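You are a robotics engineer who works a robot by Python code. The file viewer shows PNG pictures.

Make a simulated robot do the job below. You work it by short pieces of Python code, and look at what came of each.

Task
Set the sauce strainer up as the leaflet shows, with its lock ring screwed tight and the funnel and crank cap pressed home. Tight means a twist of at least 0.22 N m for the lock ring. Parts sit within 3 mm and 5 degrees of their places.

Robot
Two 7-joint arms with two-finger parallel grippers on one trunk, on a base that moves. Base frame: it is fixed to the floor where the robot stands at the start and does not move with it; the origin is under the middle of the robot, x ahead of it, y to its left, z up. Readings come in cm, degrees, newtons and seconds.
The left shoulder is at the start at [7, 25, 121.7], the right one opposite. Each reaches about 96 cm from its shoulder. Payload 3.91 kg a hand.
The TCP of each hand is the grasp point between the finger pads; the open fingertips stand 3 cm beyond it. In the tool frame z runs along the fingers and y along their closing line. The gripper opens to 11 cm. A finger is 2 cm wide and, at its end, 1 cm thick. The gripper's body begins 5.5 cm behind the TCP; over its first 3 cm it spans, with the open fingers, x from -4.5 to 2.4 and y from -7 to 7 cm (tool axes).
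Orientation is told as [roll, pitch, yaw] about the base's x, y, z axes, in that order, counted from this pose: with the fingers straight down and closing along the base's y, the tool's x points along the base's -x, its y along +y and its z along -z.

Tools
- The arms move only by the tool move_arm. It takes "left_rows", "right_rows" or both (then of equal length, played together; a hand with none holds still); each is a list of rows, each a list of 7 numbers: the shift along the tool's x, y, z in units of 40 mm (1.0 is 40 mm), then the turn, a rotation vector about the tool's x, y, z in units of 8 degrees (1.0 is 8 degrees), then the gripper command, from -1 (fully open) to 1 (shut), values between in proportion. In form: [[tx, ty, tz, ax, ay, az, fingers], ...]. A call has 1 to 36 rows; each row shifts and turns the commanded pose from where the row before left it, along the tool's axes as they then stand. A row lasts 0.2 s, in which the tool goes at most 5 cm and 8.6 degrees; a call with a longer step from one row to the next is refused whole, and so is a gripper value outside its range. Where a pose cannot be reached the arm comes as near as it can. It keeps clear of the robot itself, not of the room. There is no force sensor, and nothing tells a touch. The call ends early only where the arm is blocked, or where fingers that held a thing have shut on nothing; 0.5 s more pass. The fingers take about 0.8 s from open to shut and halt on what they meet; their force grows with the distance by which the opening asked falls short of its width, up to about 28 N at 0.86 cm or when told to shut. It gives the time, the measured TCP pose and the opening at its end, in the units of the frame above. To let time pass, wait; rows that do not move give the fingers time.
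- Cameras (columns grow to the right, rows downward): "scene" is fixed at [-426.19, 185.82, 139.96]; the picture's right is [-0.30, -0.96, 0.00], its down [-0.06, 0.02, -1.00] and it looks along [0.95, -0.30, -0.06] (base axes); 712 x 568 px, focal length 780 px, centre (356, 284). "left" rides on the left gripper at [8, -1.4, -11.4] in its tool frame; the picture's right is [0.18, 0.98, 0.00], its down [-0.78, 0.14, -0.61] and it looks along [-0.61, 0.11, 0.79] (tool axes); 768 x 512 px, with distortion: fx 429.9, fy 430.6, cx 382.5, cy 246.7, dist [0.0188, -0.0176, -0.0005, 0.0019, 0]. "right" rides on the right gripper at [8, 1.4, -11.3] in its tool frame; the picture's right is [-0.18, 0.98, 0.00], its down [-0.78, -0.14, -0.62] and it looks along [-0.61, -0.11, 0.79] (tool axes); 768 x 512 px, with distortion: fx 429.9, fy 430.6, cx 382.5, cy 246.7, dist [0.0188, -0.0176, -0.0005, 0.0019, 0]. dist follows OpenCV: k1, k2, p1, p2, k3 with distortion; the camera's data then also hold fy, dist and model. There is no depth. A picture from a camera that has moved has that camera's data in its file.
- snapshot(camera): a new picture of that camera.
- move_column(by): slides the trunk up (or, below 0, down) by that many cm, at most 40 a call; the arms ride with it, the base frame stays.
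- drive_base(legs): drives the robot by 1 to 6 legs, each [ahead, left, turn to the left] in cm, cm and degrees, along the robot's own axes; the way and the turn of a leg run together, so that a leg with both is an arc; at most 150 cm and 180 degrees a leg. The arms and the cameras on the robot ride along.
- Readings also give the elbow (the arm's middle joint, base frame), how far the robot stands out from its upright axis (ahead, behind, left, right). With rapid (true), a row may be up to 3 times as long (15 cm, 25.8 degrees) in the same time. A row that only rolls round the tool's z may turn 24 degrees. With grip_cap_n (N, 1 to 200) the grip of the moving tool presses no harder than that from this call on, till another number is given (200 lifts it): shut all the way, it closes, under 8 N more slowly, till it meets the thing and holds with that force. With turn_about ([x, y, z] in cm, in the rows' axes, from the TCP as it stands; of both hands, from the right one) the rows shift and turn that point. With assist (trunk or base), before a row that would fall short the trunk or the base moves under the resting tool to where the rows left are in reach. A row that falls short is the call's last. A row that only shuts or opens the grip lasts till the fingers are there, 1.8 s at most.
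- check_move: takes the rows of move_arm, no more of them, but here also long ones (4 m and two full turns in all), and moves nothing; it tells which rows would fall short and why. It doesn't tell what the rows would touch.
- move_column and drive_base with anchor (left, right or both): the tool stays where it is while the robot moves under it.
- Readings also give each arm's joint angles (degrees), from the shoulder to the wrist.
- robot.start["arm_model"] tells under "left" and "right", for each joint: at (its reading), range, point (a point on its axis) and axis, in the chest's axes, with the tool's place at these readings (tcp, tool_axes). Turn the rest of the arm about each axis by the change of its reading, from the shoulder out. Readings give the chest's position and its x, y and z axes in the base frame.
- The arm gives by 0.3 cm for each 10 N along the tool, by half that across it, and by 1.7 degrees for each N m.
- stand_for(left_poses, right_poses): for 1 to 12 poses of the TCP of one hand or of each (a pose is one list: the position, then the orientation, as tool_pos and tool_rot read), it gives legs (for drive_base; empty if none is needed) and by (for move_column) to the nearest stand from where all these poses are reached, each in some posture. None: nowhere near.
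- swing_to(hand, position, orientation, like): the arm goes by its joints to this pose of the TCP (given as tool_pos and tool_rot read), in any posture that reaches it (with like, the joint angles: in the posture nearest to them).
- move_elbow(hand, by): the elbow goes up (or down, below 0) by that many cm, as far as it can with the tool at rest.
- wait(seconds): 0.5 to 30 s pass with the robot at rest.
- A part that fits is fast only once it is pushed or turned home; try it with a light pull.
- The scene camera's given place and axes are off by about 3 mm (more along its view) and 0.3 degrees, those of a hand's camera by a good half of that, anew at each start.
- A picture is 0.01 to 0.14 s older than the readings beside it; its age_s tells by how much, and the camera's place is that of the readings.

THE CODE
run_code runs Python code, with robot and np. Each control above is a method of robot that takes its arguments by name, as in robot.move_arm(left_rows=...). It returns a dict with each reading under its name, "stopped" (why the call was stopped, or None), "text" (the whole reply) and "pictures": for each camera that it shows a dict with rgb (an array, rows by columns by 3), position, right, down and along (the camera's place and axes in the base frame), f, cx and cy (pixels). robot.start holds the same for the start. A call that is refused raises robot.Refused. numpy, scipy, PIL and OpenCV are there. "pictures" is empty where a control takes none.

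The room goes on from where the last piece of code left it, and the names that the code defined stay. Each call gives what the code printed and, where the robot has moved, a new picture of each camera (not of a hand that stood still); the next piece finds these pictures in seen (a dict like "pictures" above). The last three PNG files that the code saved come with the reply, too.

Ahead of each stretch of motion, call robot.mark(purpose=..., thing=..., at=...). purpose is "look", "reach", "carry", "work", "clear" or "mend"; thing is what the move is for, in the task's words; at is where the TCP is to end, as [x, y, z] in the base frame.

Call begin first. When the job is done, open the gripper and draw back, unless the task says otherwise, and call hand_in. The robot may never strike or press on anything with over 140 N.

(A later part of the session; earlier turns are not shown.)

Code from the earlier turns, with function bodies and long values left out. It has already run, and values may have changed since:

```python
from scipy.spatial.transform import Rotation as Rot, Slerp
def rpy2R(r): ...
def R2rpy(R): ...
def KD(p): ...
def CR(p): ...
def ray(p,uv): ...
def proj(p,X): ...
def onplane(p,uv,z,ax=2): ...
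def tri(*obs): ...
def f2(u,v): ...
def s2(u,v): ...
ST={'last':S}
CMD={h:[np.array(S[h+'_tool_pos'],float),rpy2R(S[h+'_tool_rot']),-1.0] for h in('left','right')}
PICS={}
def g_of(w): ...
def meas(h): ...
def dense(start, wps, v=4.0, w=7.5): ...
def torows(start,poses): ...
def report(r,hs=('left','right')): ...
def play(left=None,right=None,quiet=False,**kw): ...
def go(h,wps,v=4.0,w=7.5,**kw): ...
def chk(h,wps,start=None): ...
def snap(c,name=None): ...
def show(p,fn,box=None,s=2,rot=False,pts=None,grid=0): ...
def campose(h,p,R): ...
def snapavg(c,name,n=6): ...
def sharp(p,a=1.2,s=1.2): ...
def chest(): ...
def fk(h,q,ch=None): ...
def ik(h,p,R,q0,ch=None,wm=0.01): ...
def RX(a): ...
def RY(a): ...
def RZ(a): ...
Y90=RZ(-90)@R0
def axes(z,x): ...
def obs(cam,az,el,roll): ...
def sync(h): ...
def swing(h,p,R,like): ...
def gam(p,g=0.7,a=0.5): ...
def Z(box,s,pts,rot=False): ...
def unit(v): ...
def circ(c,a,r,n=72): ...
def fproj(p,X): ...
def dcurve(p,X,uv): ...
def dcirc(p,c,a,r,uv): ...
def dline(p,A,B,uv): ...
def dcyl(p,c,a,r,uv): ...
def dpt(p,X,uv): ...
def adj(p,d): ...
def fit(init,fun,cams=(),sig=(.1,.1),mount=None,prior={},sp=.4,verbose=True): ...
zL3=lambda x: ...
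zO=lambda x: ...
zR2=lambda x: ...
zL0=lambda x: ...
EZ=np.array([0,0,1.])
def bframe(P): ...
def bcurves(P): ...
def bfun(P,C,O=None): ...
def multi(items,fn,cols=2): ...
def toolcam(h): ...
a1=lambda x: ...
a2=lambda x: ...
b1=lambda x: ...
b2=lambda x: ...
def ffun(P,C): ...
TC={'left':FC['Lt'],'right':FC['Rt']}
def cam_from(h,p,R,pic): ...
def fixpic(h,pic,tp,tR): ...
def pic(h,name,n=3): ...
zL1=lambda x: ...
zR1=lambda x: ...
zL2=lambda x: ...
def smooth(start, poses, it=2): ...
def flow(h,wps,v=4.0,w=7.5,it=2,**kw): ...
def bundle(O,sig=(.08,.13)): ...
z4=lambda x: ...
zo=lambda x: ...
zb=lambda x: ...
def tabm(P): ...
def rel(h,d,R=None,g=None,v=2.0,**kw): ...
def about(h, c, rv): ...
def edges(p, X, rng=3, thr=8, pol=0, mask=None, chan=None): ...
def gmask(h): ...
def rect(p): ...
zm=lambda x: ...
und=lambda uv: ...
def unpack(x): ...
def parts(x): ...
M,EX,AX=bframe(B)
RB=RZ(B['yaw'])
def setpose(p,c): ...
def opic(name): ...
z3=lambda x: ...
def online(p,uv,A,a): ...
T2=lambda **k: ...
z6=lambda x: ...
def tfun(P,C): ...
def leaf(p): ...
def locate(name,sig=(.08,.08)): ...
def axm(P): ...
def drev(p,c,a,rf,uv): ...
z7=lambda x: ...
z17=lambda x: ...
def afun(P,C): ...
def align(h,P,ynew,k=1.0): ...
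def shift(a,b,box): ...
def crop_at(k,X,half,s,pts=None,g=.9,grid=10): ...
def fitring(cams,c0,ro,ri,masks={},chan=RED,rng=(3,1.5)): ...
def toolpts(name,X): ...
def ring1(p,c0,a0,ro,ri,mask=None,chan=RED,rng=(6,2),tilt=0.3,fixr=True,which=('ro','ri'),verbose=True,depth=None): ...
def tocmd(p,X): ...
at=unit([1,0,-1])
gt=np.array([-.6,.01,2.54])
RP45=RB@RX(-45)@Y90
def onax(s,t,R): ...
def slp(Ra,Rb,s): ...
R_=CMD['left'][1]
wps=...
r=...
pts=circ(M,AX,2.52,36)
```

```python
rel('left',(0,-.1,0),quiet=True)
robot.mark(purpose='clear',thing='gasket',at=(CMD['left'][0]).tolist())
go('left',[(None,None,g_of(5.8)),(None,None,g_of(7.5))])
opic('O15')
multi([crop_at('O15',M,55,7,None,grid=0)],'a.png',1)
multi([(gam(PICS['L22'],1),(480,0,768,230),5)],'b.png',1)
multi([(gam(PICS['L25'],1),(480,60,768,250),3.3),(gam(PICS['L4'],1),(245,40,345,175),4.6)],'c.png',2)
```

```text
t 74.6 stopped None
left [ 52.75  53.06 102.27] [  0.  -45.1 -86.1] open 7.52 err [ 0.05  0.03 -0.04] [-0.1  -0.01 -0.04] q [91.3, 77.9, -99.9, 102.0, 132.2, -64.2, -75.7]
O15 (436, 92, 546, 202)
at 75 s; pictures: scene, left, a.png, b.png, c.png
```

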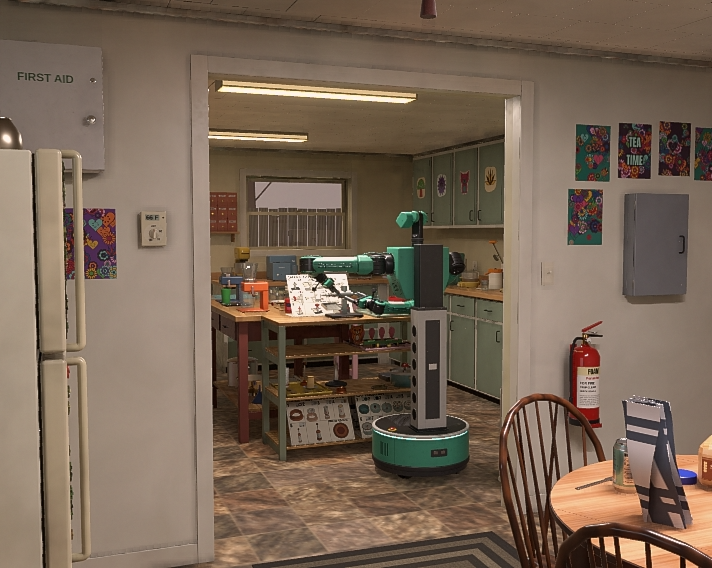

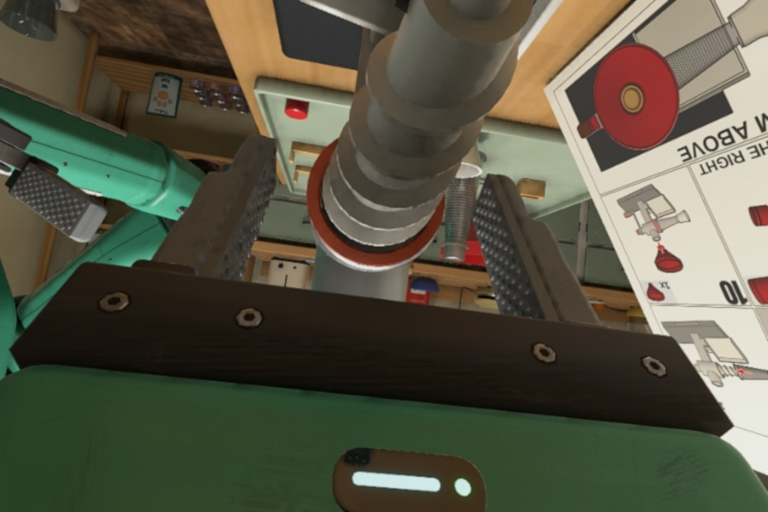

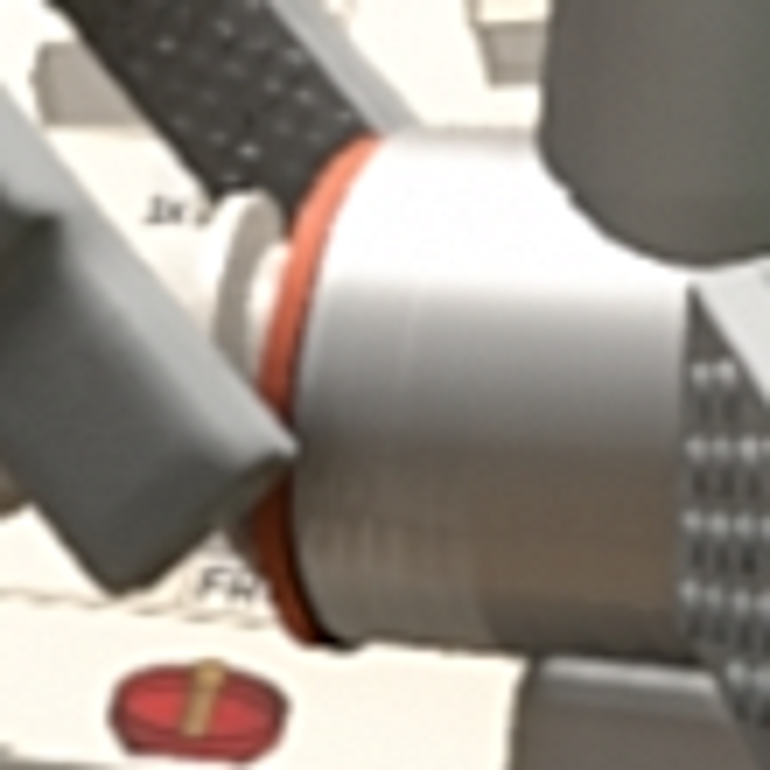

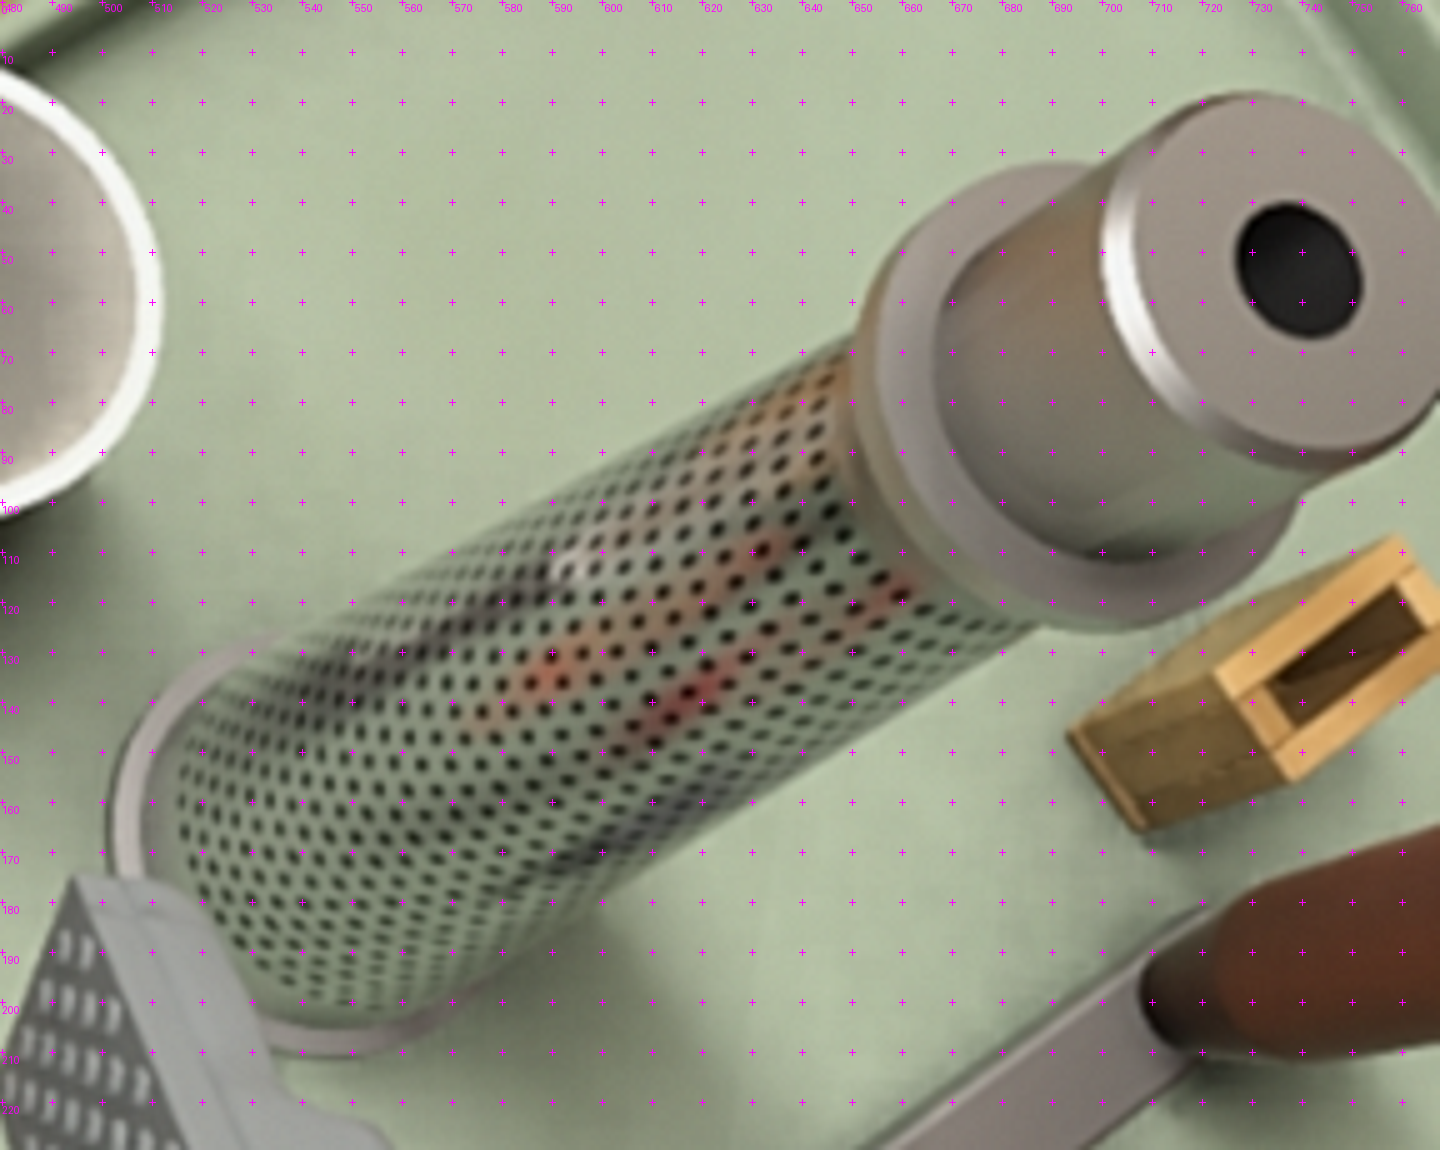

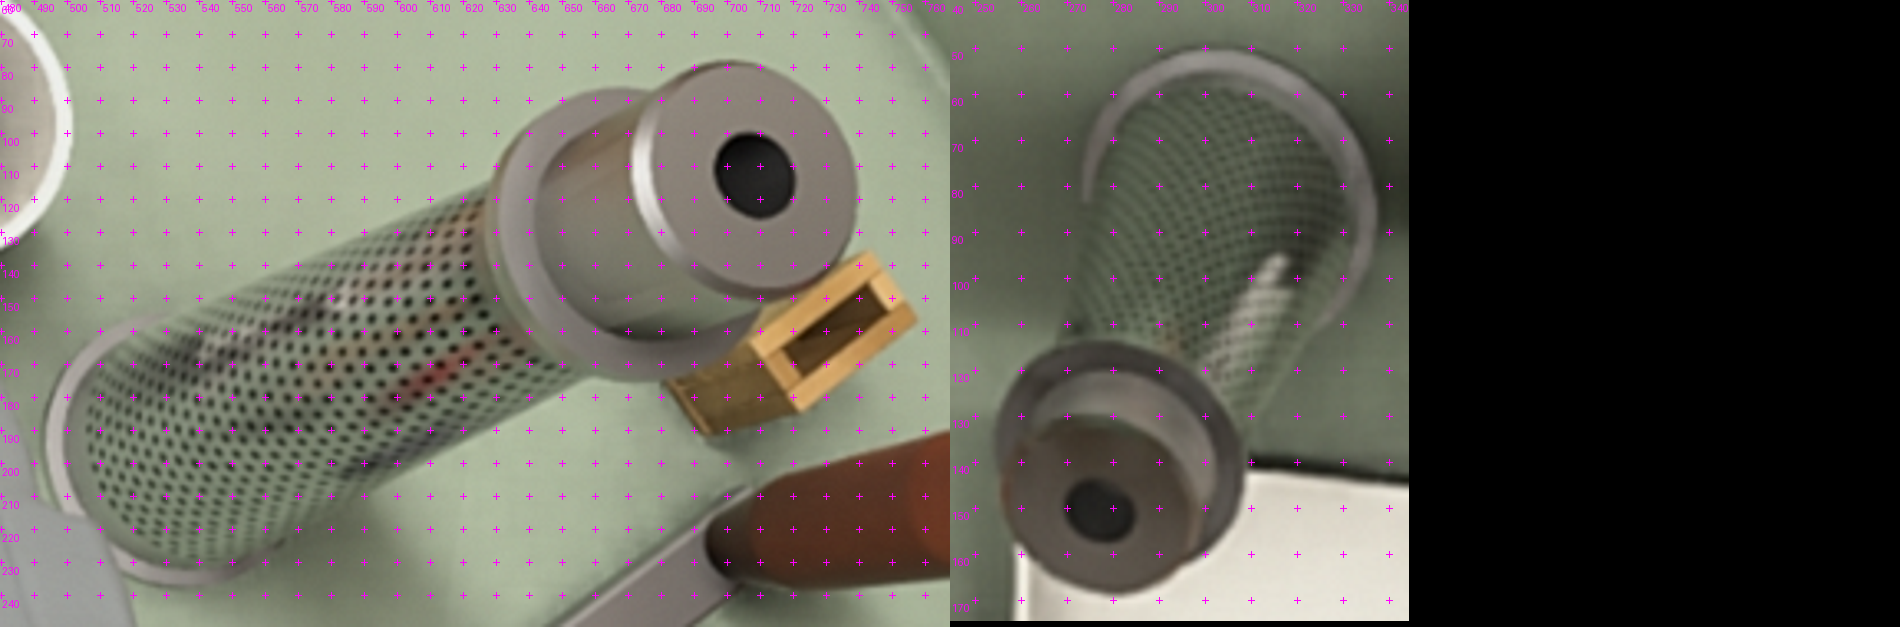

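```python
z22=lambda x:Z((480,0),5,x); z25=lambda x:Z((480,60),3.3,x); z4b=lambda x:Z((245-950/4.6,40),4.6,x)
def sfun(P,C):
    c=lambda h:np.array([P['x'],P['y'],h]); A,Bq,D=C['L22'],C['L25'],C['L4']; cone=lambda s:P['c0']-P['ck']*s
    return [dpt(A,c(P['top']),z22((1299,271))),dpt(Bq,c(P['top']),z25((755,176))),dpt(D,c(P['top']),z4b((1099,510))),dpt(C['R1'],c(P['top']),zR1((427,221))),dpt(C['R0'],c(P['top']),np.array(f2(170,622))),
     dcirc(A,c(P['zc']),EZ,P['rc'],z22([(1060,161),(960,195),(895,270),(877,360),(905,470),(980,570),(1090,620),(1280,535)])),dcirc(Bq,c(P['zc']),EZ,P['rc'],z25([(620,87),(545,115),(500,200),(520,300),(590,365),(740,335)])),
     dcirc(A,c(P['zc']),EZ,P['rn'],z22([(950,280),(933,360),(960,460),(1030,535),(1120,565)])),dcirc(Bq,c(P['zc']),EZ,P['rn'],z25([(545,165),(532,220),(560,300),(640,341)])),
     dcirc(A,c(P['zf']),EZ,P['rf'],z22([(220,650),(150,712),(113,800),(116,870)])),dcirc(D,c(P['zf']),EZ,P['rf'],z4b([(1085,165),(1130,85),(1220,50),(1320,95),(1375,200),(1360,285)])),
     drev(A,c(86.6),EZ,cone,z22([(350,607),(600,470),(820,350),(600,897),(800,772),(1010,642)]))]
SP,SCm=fit(dict(x=67.3,y=19.4,top=99,zc=97.5,rc=1.5,rn=1.2,zf=86.9,rf=2.5,c0=2.2,ck=.09),sfun,['L22','L25','L4','R1','R0'],sig=(.08,.08))
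```

```text
x=67.36±0.11; y=19.69±0.05; top=98.84±0.12; zc=97.36±0.13; rc=1.64±0.01; rn=1.24±0.01; zf=86.77±0.22; rf=2.53±0.02; c0=2.30±0.03; ck=0.11±0.00
rms [0.13, 0.28, 0.19, 0.07, 0.05, 0.4, 0.55, 0.5, 0.31, 0.22, 0.3, 0.04]
[[ 0.07  0.12  0.05 -0.03  0.02  0.02]
 [-0.01 -0.03 -0.   -0.02  0.01 -0.01]
 [ 0.02  0.01 -0.02  0.03  0.   -0.  ]
 [ 0.04 -0.01 -0.01  0.01  0.03 -0.  ]
 [ 0.03  0.01 -0.02 -0.01  0.03  0.01]]
at 75 s; pictures: none, as the robot has not moved
```

```python
Rg=RZ(-32)@RX(45)@Y90; ct=np.array([-1,0,3.]); corner=np.array([67.33,19.6,97.58])
pg=corner-Rg@ct; pre=pg+EZ*3.5-Rg[:,2]*1
R_=CMD['left'][1]
wps=[(CMD['left'][0]+EZ*4+AX*1.0,None,None,2.5),((52.7,54,112),slp(R_,Rg,.12),None),((55,37,114),slp(R_,Rg,.55),g_of(6)),((63,22,108),slp(R_,Rg,.92),None),(pre,Rg,None)]
r=chk('left',wps+[(pg,None,None)])
if 'every row is in reach' in r:
    robot.mark(purpose='reach',thing='screen',at=pg.tolist())
    r=flow('left',wps,grip_cap_n=200); print(r['left_elbow'],r['chest position'])
    p=pic('left','L29'); opic('O16')
    def spts(c,a,n=30): return np.r_[circ(c+a*12.3,a,.4,12),circ(c+a*12.15,a,1.24,n),circ(c+a*10.8,a,1.64,n),circ(c+a*.25,a,2.53,n)]
    sc=np.array([67.35,19.65,86.58])
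    multi([crop_at('L29',sc+EZ*8,80,5,spts(sc,EZ)),crop_at('O16',M,55,7,None,grid=0)],'a.png',2)
```

```text
every row is in reach
t 78.6 stopped None
left [ 66.06  17.86 104.65] [   0.3   44.8 -121.6] open 5.92 err [-0.15  0.06  0.03] [-0.28 -0.08  0.19] q [105.7, -0.4, -116.8, 79.0, 78.4, -98.4, -46.2]
[45.73, 38.54, 131.57] [0.43, 15.59, 121.54]
L29 (284, 135, 444, 295)
O16 (436, 92, 546, 202)
at 79 s; pictures: scene, left, a.png
```

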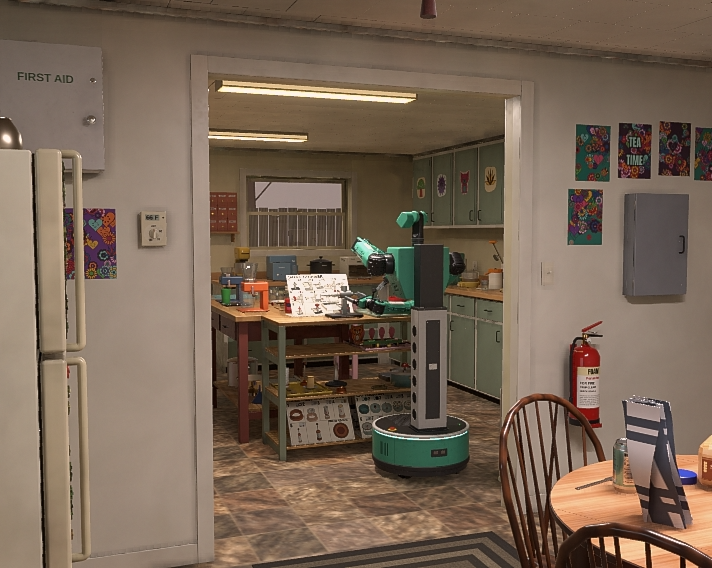

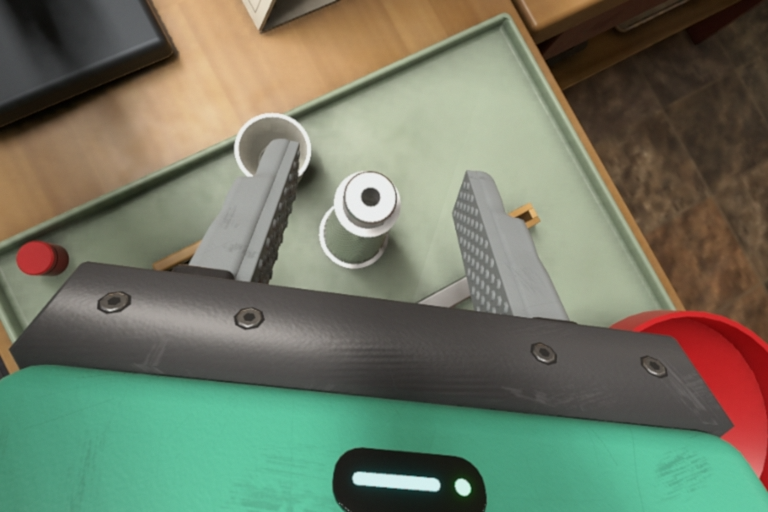

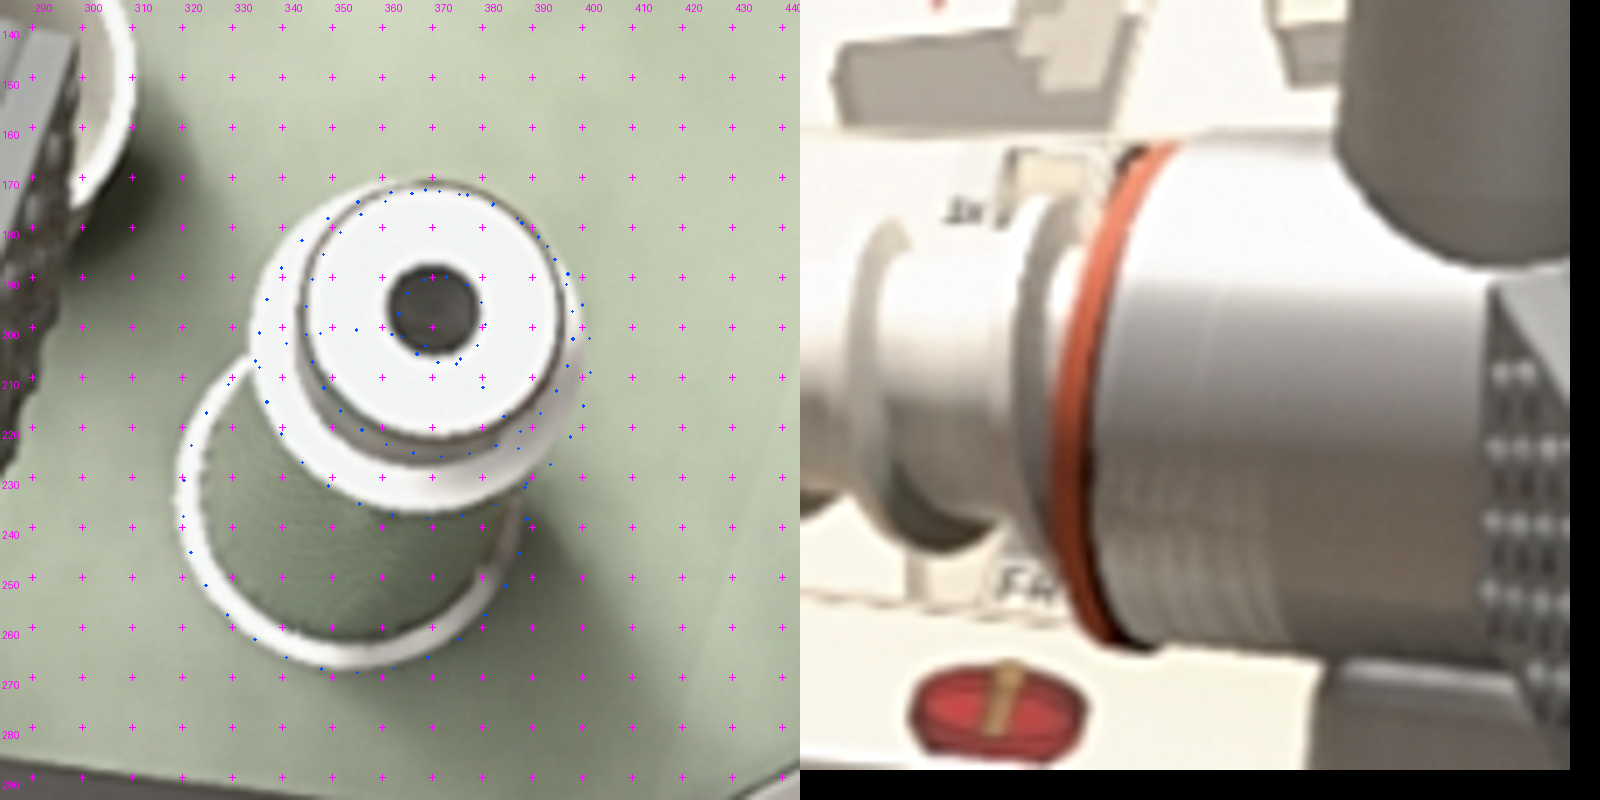

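```python
p=PICS['L29']; t=tocmd(p,onplane(p,(370.3,196.6),98.88)); print(t)
corner=np.array([t[0],t[1],97.58]); pg=corner-Rg@ct
go('left',[(pg+EZ*2,None,g_of(4.6),2.5),(pg,None,None,1)],quiet=True)
go('left',[(None,None,g_of(3)),(None,None,1)])
pic('left','L30')
robot.mark(purpose='carry',thing='screen',at=(M+AX*14+EZ*1.4).tolist())
go('left',[(pg+EZ*2,None,None,1),(pg+EZ*7,None,None,2.5)])
p=pic('left','L31')
st=ct-at*11.0
multi([(gam(PICS[k]),(300,140,450,300),5,fproj(TC['left'],spts(st,at)),0) for k in('L30','L31')],'a.png')
```

```text
[67.4  19.76 98.87]
t 81.3 stopped None
left [ 66.61  18.57 100.3 ] [   0.    45.  -121.8] open 2.41 err [-0.04  0.01 -0.11] [-0.   0.   0.2] q [102.3, -0.6, -119.5, 78.1, 76.2, -95.6, -44.8]
t 82.6 stopped None
left [ 66.62  18.51 107.41] [   0.    45.  -121.8] open 2.41 err [-0.03 -0.05  0.  ] [-0.   0.   0.2] q [108.3, 0.6, -116.4, 79.3, 79.8, -98.9, -48.2]
at 83 s; pictures: scene, left, a.png
```

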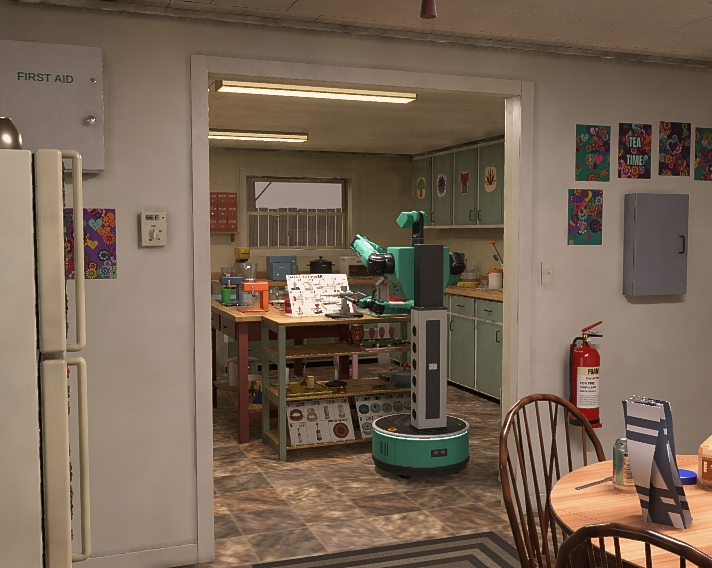

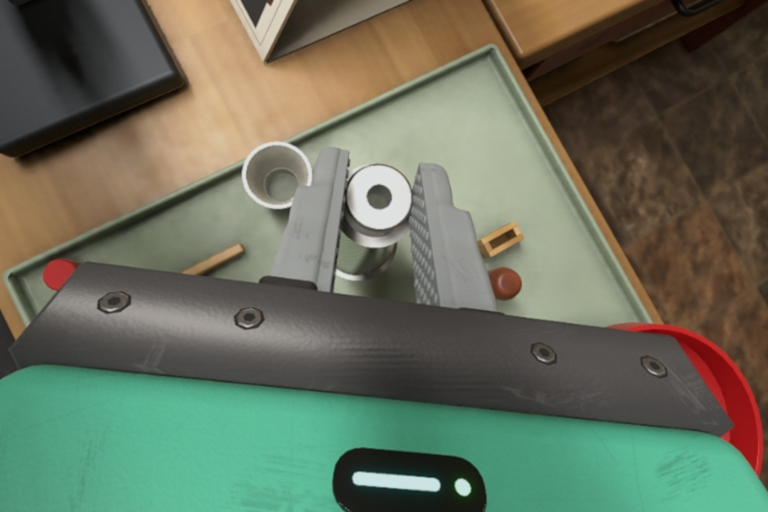

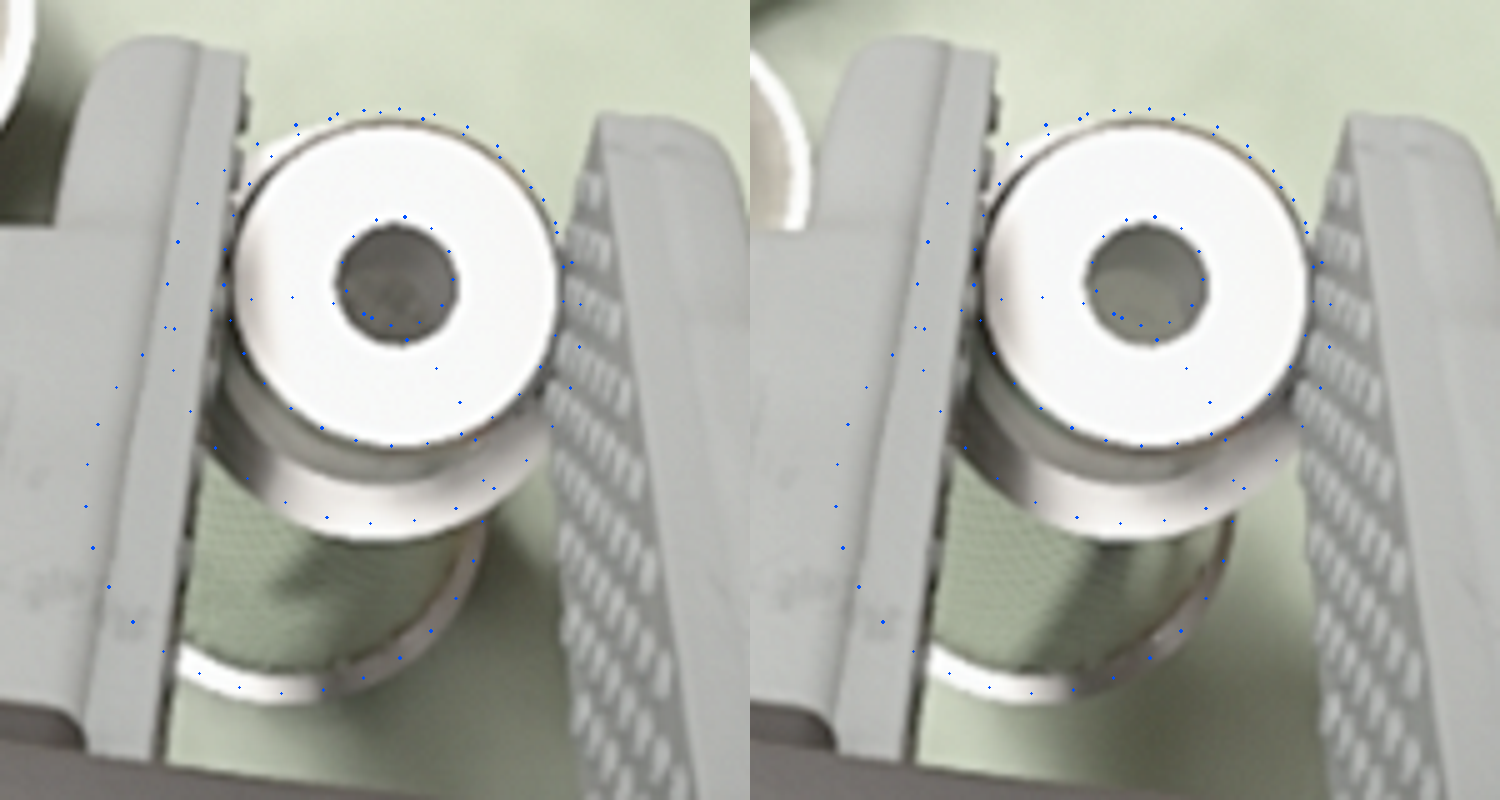

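```python
st=ct-at*11.08+np.array([-.04,0,-.04])
R_=CMD['left'][1]
wps=[((61,25,113),slp(R_,RP45,.25),None),((54,40,118),slp(R_,RP45,.55),None),((51.5,62,115.5),slp(R_,RP45,.9),None),(onax(14.5,st,RP45)+EZ*8,RP45,None),(onax(14.5,st,RP45),None,None,2)]
ps=smooth(CMD['left'],dense(CMD['left'],wps,3.5,6.5),1)
F=np.array([q[0]+q[1]@st for q in ps]); print(F.round(0).tolist())
r=chk('left',wps+[(onax(.3,st,RP45),None,None)])
near=F[(F[:,1]>35)&(F[:,1]<53)]
if 'every row is in reach' in r and near[:,2].min()>108:
    r=play(left=ps); print(r['left_elbow'])
    pic('left','L32');opic('O17');locate('L32');locate('O17')
    pts=spts(M+AX*14.5,AX)
    multi([(gam(PICS['L32']),(300,140,450,300),5,fproj(PICS['L32'],pts),0),(gam(PICS['O17']),(215,70,375,200),5,fproj(PICS['O17'],pts),0)],'a.png')
```

```text
[[66.0, 20.0, 95.0], [64.0, 20.0, 96.0], [62.0, 21.0, 98.0], [61.0, 21.0, 100.0], [59.0, 23.0, 101.0], [57.0, 24.0, 103.0], [56.0, 26.0, 104.0], [55.0, 28.0, 106.0], [54.0, 30.0, 108.0], [53.0, 33.0, 108.0], [53.0, 35.0, 109.0], [52.0, 38.0, 110.0], [52.0, 40.0, 110.0], [52.0, 43.0, 111.0], [52.0, 46.0, 111.0], [52.0, 48.0, 112.0], [52.0, 51.0, 112.0], [52.0, 54.0, 111.0], [52.0, 57.0, 111.0], [52.0, 60.0, 110.0], [52.0, 62.0, 110.0], [52.0, 65.0, 109.0], [52.0, 65.0, 107.0], [52.0, 65.0, 105.0], [52.0, 65.0, 103.0], [52.0, 65.0, 101.0]]
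every row is in reach
t 88.3 stopped None
left [ 50.96  79.33 102.06] [ -0.2 -44.8 -85.9] open 2.41 err [ 0.01  0.16 -0.3 ] [0.19 0.16 0.02] q [91.4, 80.9, -101.2, 64.4, 137.8, -92.7, -105.3]
[15.22, 79.73, 121.35]
L32 118 shift [-0.   -0.13  0.03] [-0.07  0.06  0.03] rms 0.17
O17 87 shift [-0.01 -0.01  0.  ] [ 0.01 -0.01  0.01] rms 0.32
at 88 s; pictures: scene, left, a.png
```

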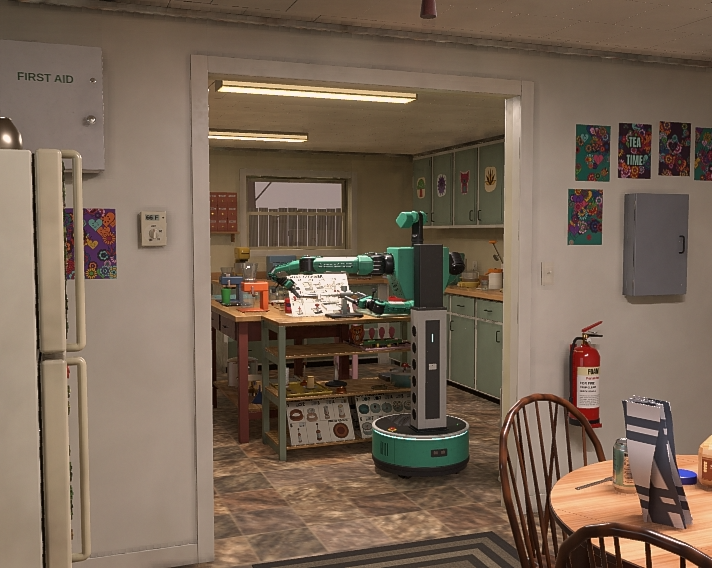

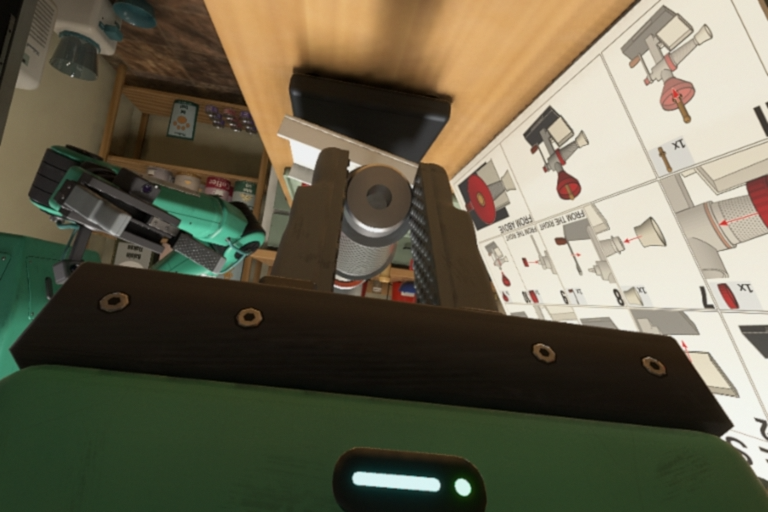

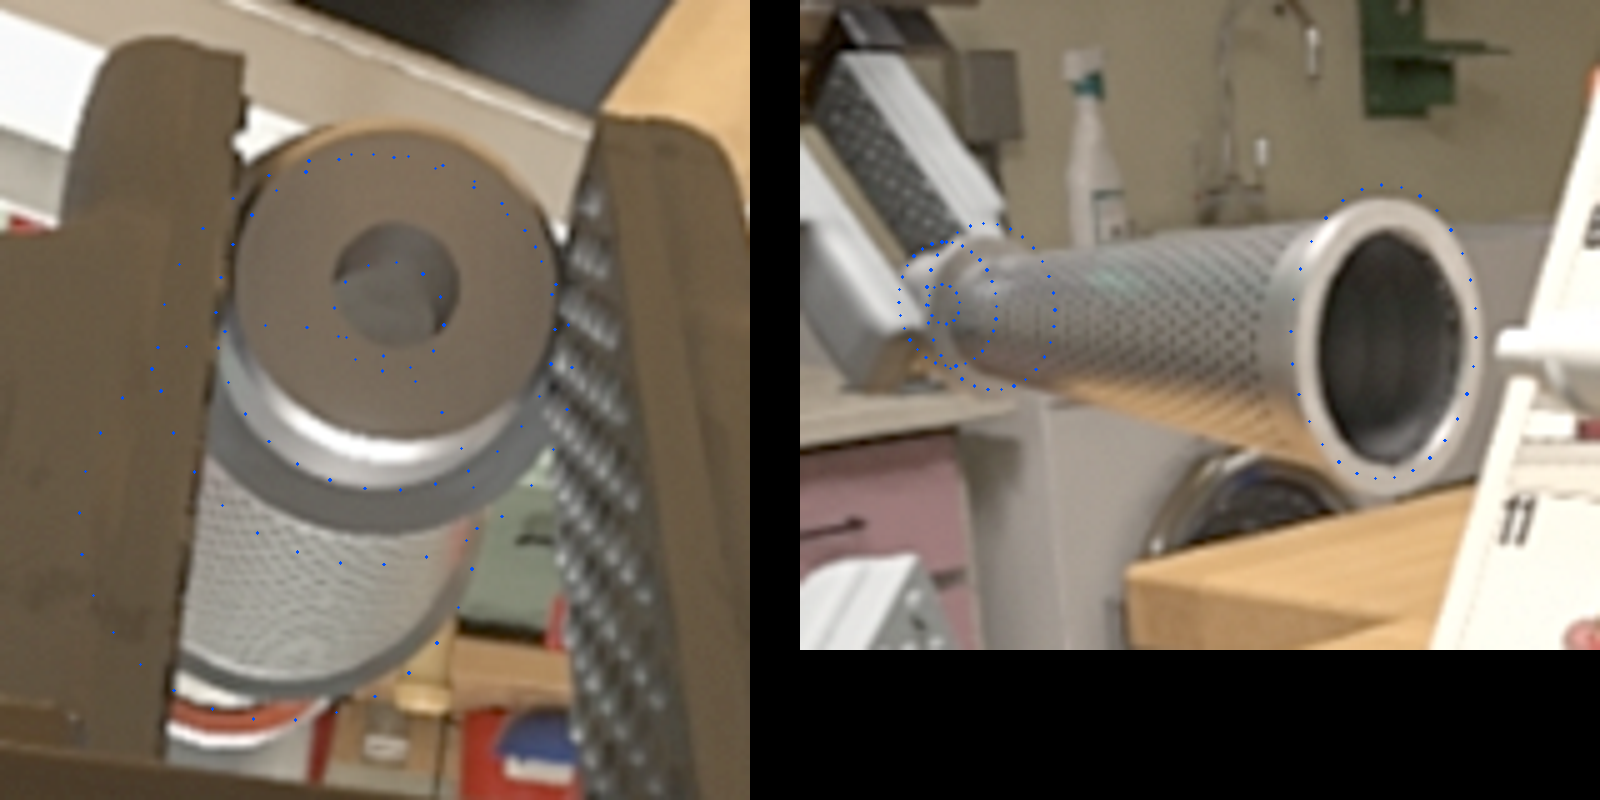

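```python
go('left',[(onax(11,st,RP45)+EZ*.15,None,None,1.8),(onax(3.3,st,RP45)+EZ*.08,None,None,1.3)])
pic('left','L33');opic('O18');locate('L33');locate('O18')
pts=spts(M+AX*3.3,AX)
multi([(gam(PICS['L33']),(300,140,450,300),5,fproj(PICS['L33'],np.r_[pts,circ(M,AX,2.52,50)]),0),(gam(PICS['O18']),(295,70,495,200),4.5,fproj(PICS['O18'],pts),0)],'a.png')
```

```text
t 91.0 stopped None
left [ 51.64  68.11 102.38] [  0.  -45.4 -86.1] open 2.41 err [-0.07  0.11 -0.06] [-0.4  -0.03 -0.04] q [89.8, 83.0, -98.5, 84.3, 136.7, -80.1, -92.7]
L33 85 shift [-0.01 -0.07  0.  ] [-0.06  0.06  0.01] rms 0.32
O18 75 shift [ 0.   -0.   -0.02] [ 0.   -0.01  0.  ] rms 0.5
at 91 s; pictures: scene, left, a.png
```

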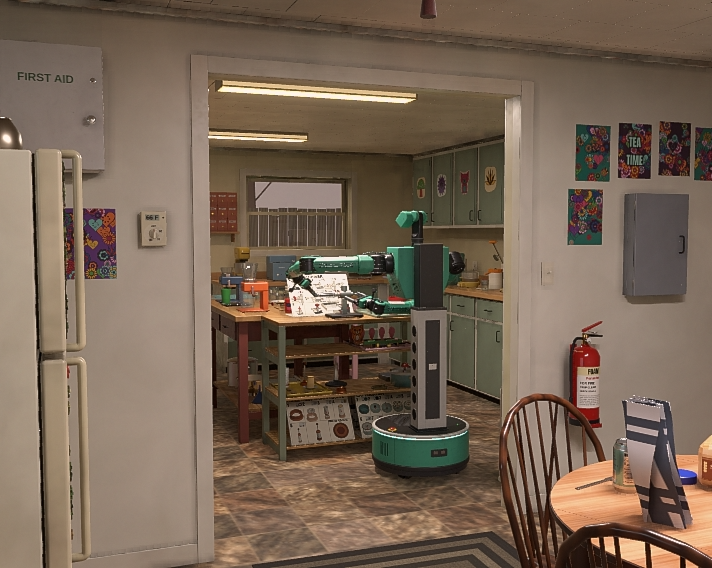

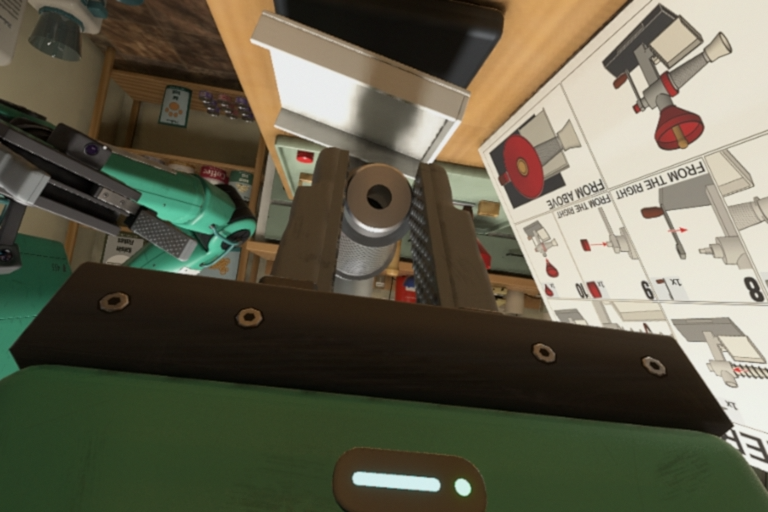

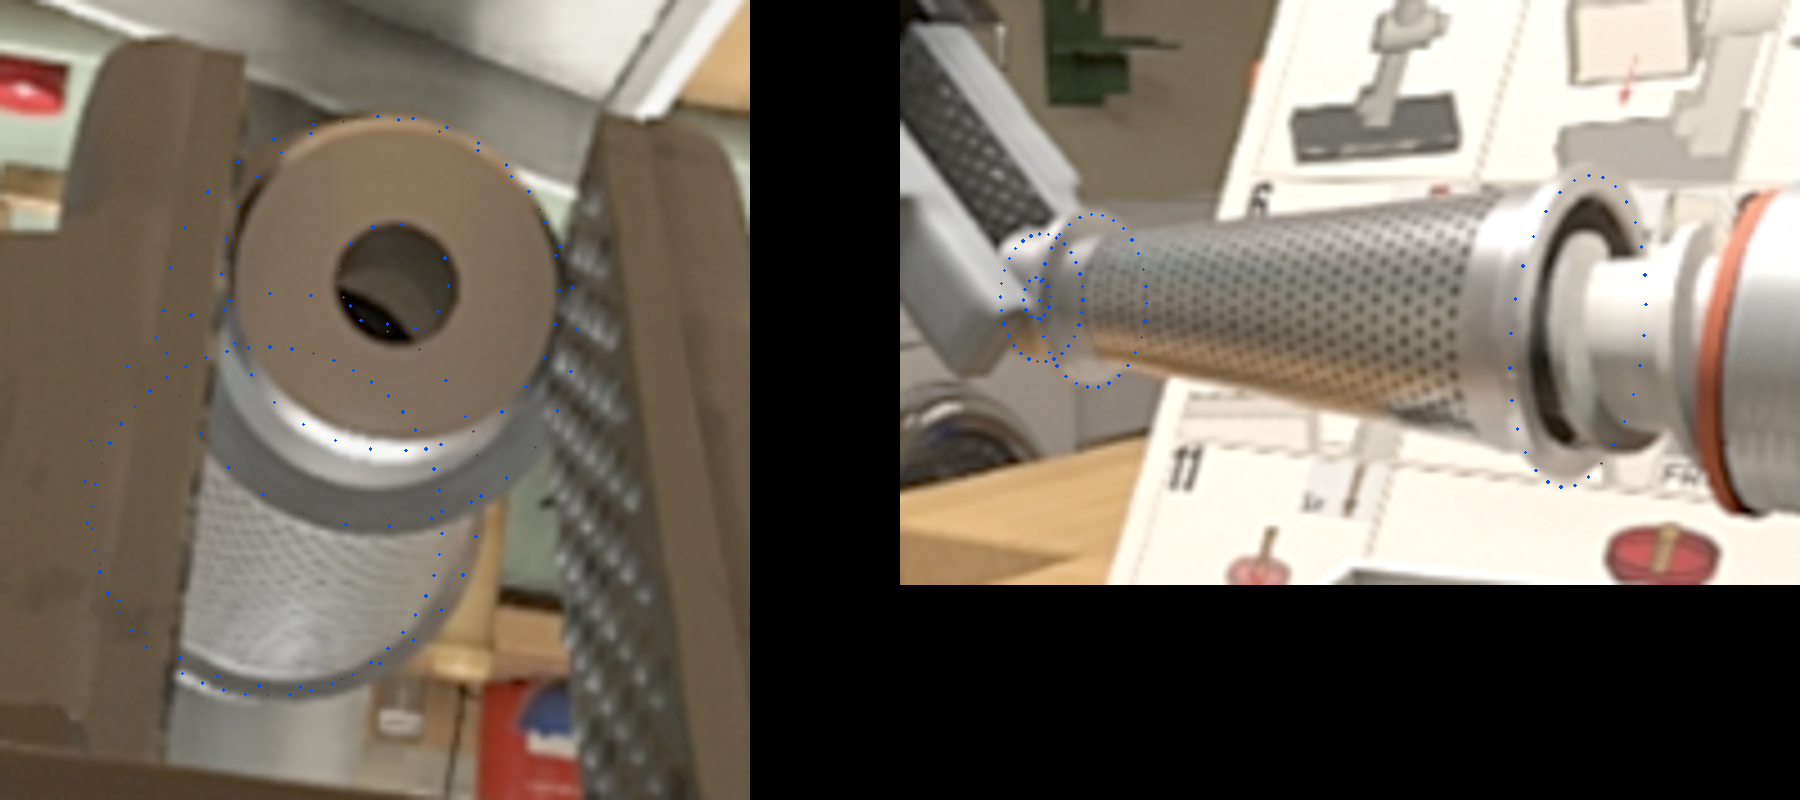

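```python
p1,R1=about('left',M+AX*15,(.45,0,-.3))
go('left',[(p1+RB@np.array([-.02,-.7,-.12]),R1,None),(p1+RB@np.array([-.02,-3.0,-.16]),None,None,.5)])
pic('left','L34');opic('O19');locate('L34');locate('O19')
pts=spts(M+AX*.3,AX)
multi([(gam(PICS['L34']),(300,140,450,300),5,fproj(PICS['L34'],pts),0),(gam(PICS['O19']),(430,95,530,200),7.5,None,0)],'a.png')
```

```text
t 92.8 stopped None
left [ 51.86  65.03 102.19] [  0.2 -44.9 -86.7] open 2.41 err [-0.05  0.04 -0.1 ] [-0.34 -0.16 -0.2 ] q [89.2, 82.6, -97.8, 88.6, 135.5, -76.9, -89.6]
L34 68 shift [0.04 0.01 0.07] [-0.03  0.03  0.04] rms 0.15
O19 80 shift [-0.   -0.   -0.02] [-0. -0.  0.] rms 0.58
at 93 s; pictures: scene, left, a.png
```

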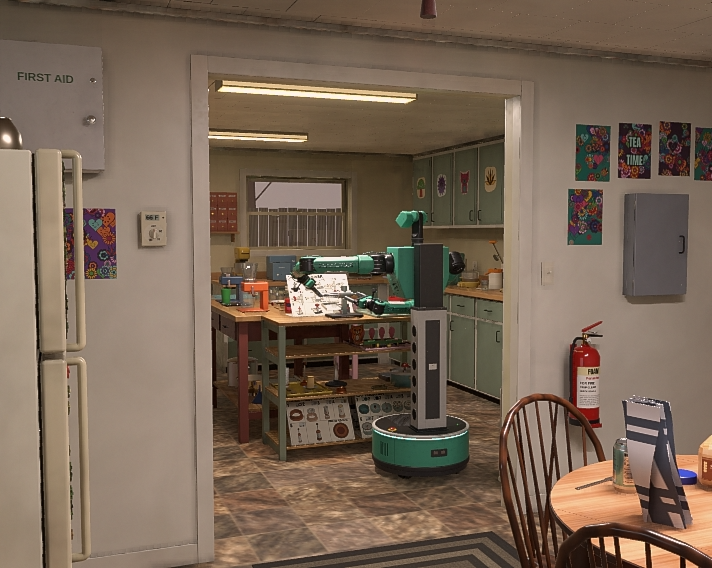

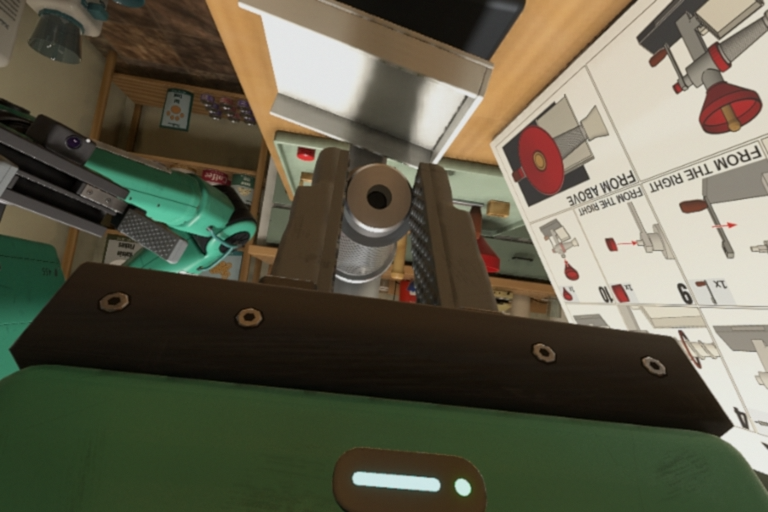

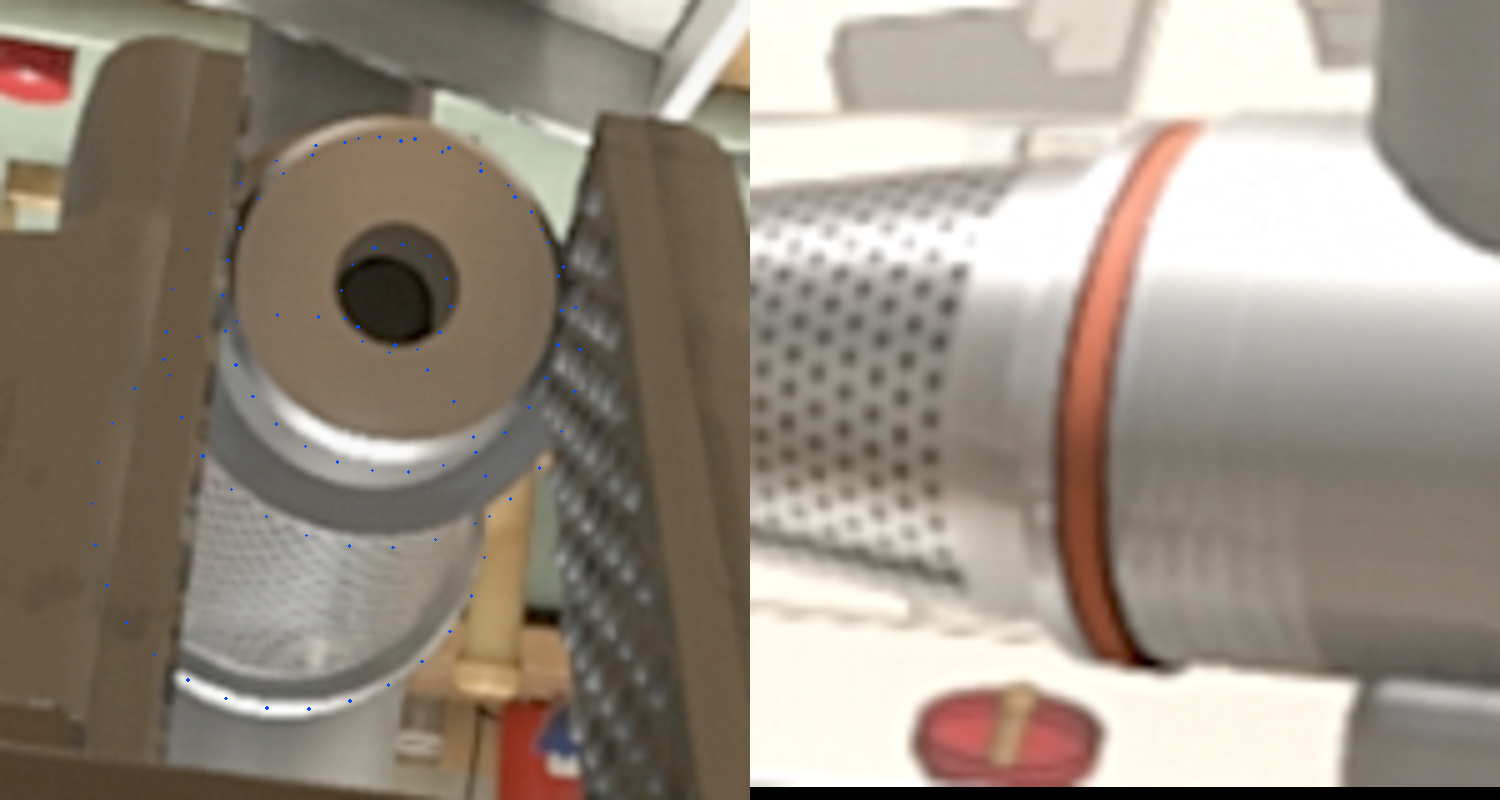

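```python
rel('left',(0,-.17,0))
opic('O20')
robot.mark(purpose='clear',thing='screen',at=(CMD['left'][0]).tolist())
go('left',[(None,None,g_of(3.2)),(None,None,g_of(5.5))])
opic('O21');locate('O21')
multi([(gam(PICS[k]),(430,95,530,200),7.5,None,0) for k in('O20','O21')],'a.png')
show(gam(PICS['O21']),'b.png',(320,80,520,200),7,pts=fproj(PICS['O21'],spts(M+AX*.3,AX)))
def Rpsi(psi): return RB@RY(psi)@RX(-45)@Y90
rt=ct+at*1.55   # centre of ring's outer face in the tool
q=np.array(ST['last']['left_joint angles'])
for psi in(0,30,50,65,80,0,-30,-60,-75,-90):
    q,e=ik('left',onax(1.2,rt,Rpsi(psi)),Rpsi(psi),q,wm=.003); P=fk('left',q)[2]; print(psi,q.round(0),round(e,2),P[3].round(0),P[5].round(0))
Rg=RZ(-25)@RX(45)@Y90; pg=np.array([57.73,12.27,88.35])-Rg@rt
q,e=ik('left',pg,Rg,np.array([94.6,4.8,-123.6,98.8,65.4,-95.2,-28.9]),wm=1e-4);P=fk('left',q)[2]; print(q.round(0),e,P[3],P[5],ST['last']['right_elbow'])
pre=pg+EZ*5.5-Rg[:,2]*2; R_=CMD['left'][1]
wps=[(CMD['left'][0]+EZ*4+AX*1.5,None,None,2.5),((52,62,112),slp(R_,Rg,.12),None),((53,38,114),slp(R_,Rg,.5),g_of(8.5)),((56,17,105),slp(R_,Rg,.9),None),(pre,Rg,None)]
r=chk('left',wps+[(pg,None,None)])
```

```text
t 93.6 stopped None
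left [ 51.97  64.99 102.24] [  0.2 -45.  -86.6] open 2.41 err [ 0.05  0.17 -0.05] [-0.44 -0.17 -0.1 ] q [89.1, 82.6, -97.8, 88.8, 135.6, -76.8, -89.5]
t 94.6 stopped None
left [ 51.91  65.01 102.28] [  0.4 -44.6 -86.6] open 5.51 err [-0.01  0.19 -0.01] [-0.03 -0.29  0.04] q [89.2, 82.6, -97.7, 88.9, 135.2, -76.7, -89.2]
O21 78 shift [ 0.01 -0.01 -0.02] [ 0.  0. -0.] rms 0.35
0 [ 78.  78. -85. 101. 129. -67. -74.] 0.0 [ 17.  79. 120.] [ 52.  67. 116.]
30 [ 73.  67. -78.  86. 136. -91. -57.] 0.0 [ 24.  77. 117.] [ 59.  67. 114.]
50 [  70.   61.  -77.   75.  142. -104.  -46.] 0.0 [ 27.  75. 115.] [ 63.  67. 111.]
65 [  70.   57.  -79.   68.  149. -112.  -37.] 0.0 [ 29.  73. 114.] [ 65.  68. 107.]
80 [  79.   53. -101.   63.  164. -115.  -34.] 0.28 [ 32.  72. 117.] [ 66.  68. 104.]
0 [ 63.  77. -67. 101. 126. -70. -72.] 0.0 [ 17.  79. 118.] [ 52.  67. 116.]
-30 [ 40.  86. -50. 113. 123. -42. -93.] 0.0 [ 11.  80. 119.] [ 44.  66. 114.]
-60 [  81.   92. -103.  118.  163.  -15. -157.] 0.0 [  8.  81. 121.] [ 39.  66. 108.]
-75 [ 127.   99. -147.  121.  164.  -14. -172.] 2.78 [  4.  80. 118.] [ 36.  66. 108.]
-90 [ 132.  109. -147.  124.  151.  -17. -172.] 6.91 [ -1.  79. 113.] [ 34.  67. 108.]
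[  77.   -7. -103.   74.   56. -114.  -34.] 3.48742830237693e-05 [ 45.18  34.12 112.37] [ 51.46  -1.2  103.06] [34.04, 0.3, 93.93]
every row is in reach
at 95 s; pictures: scene, left, a.png, b.png
```

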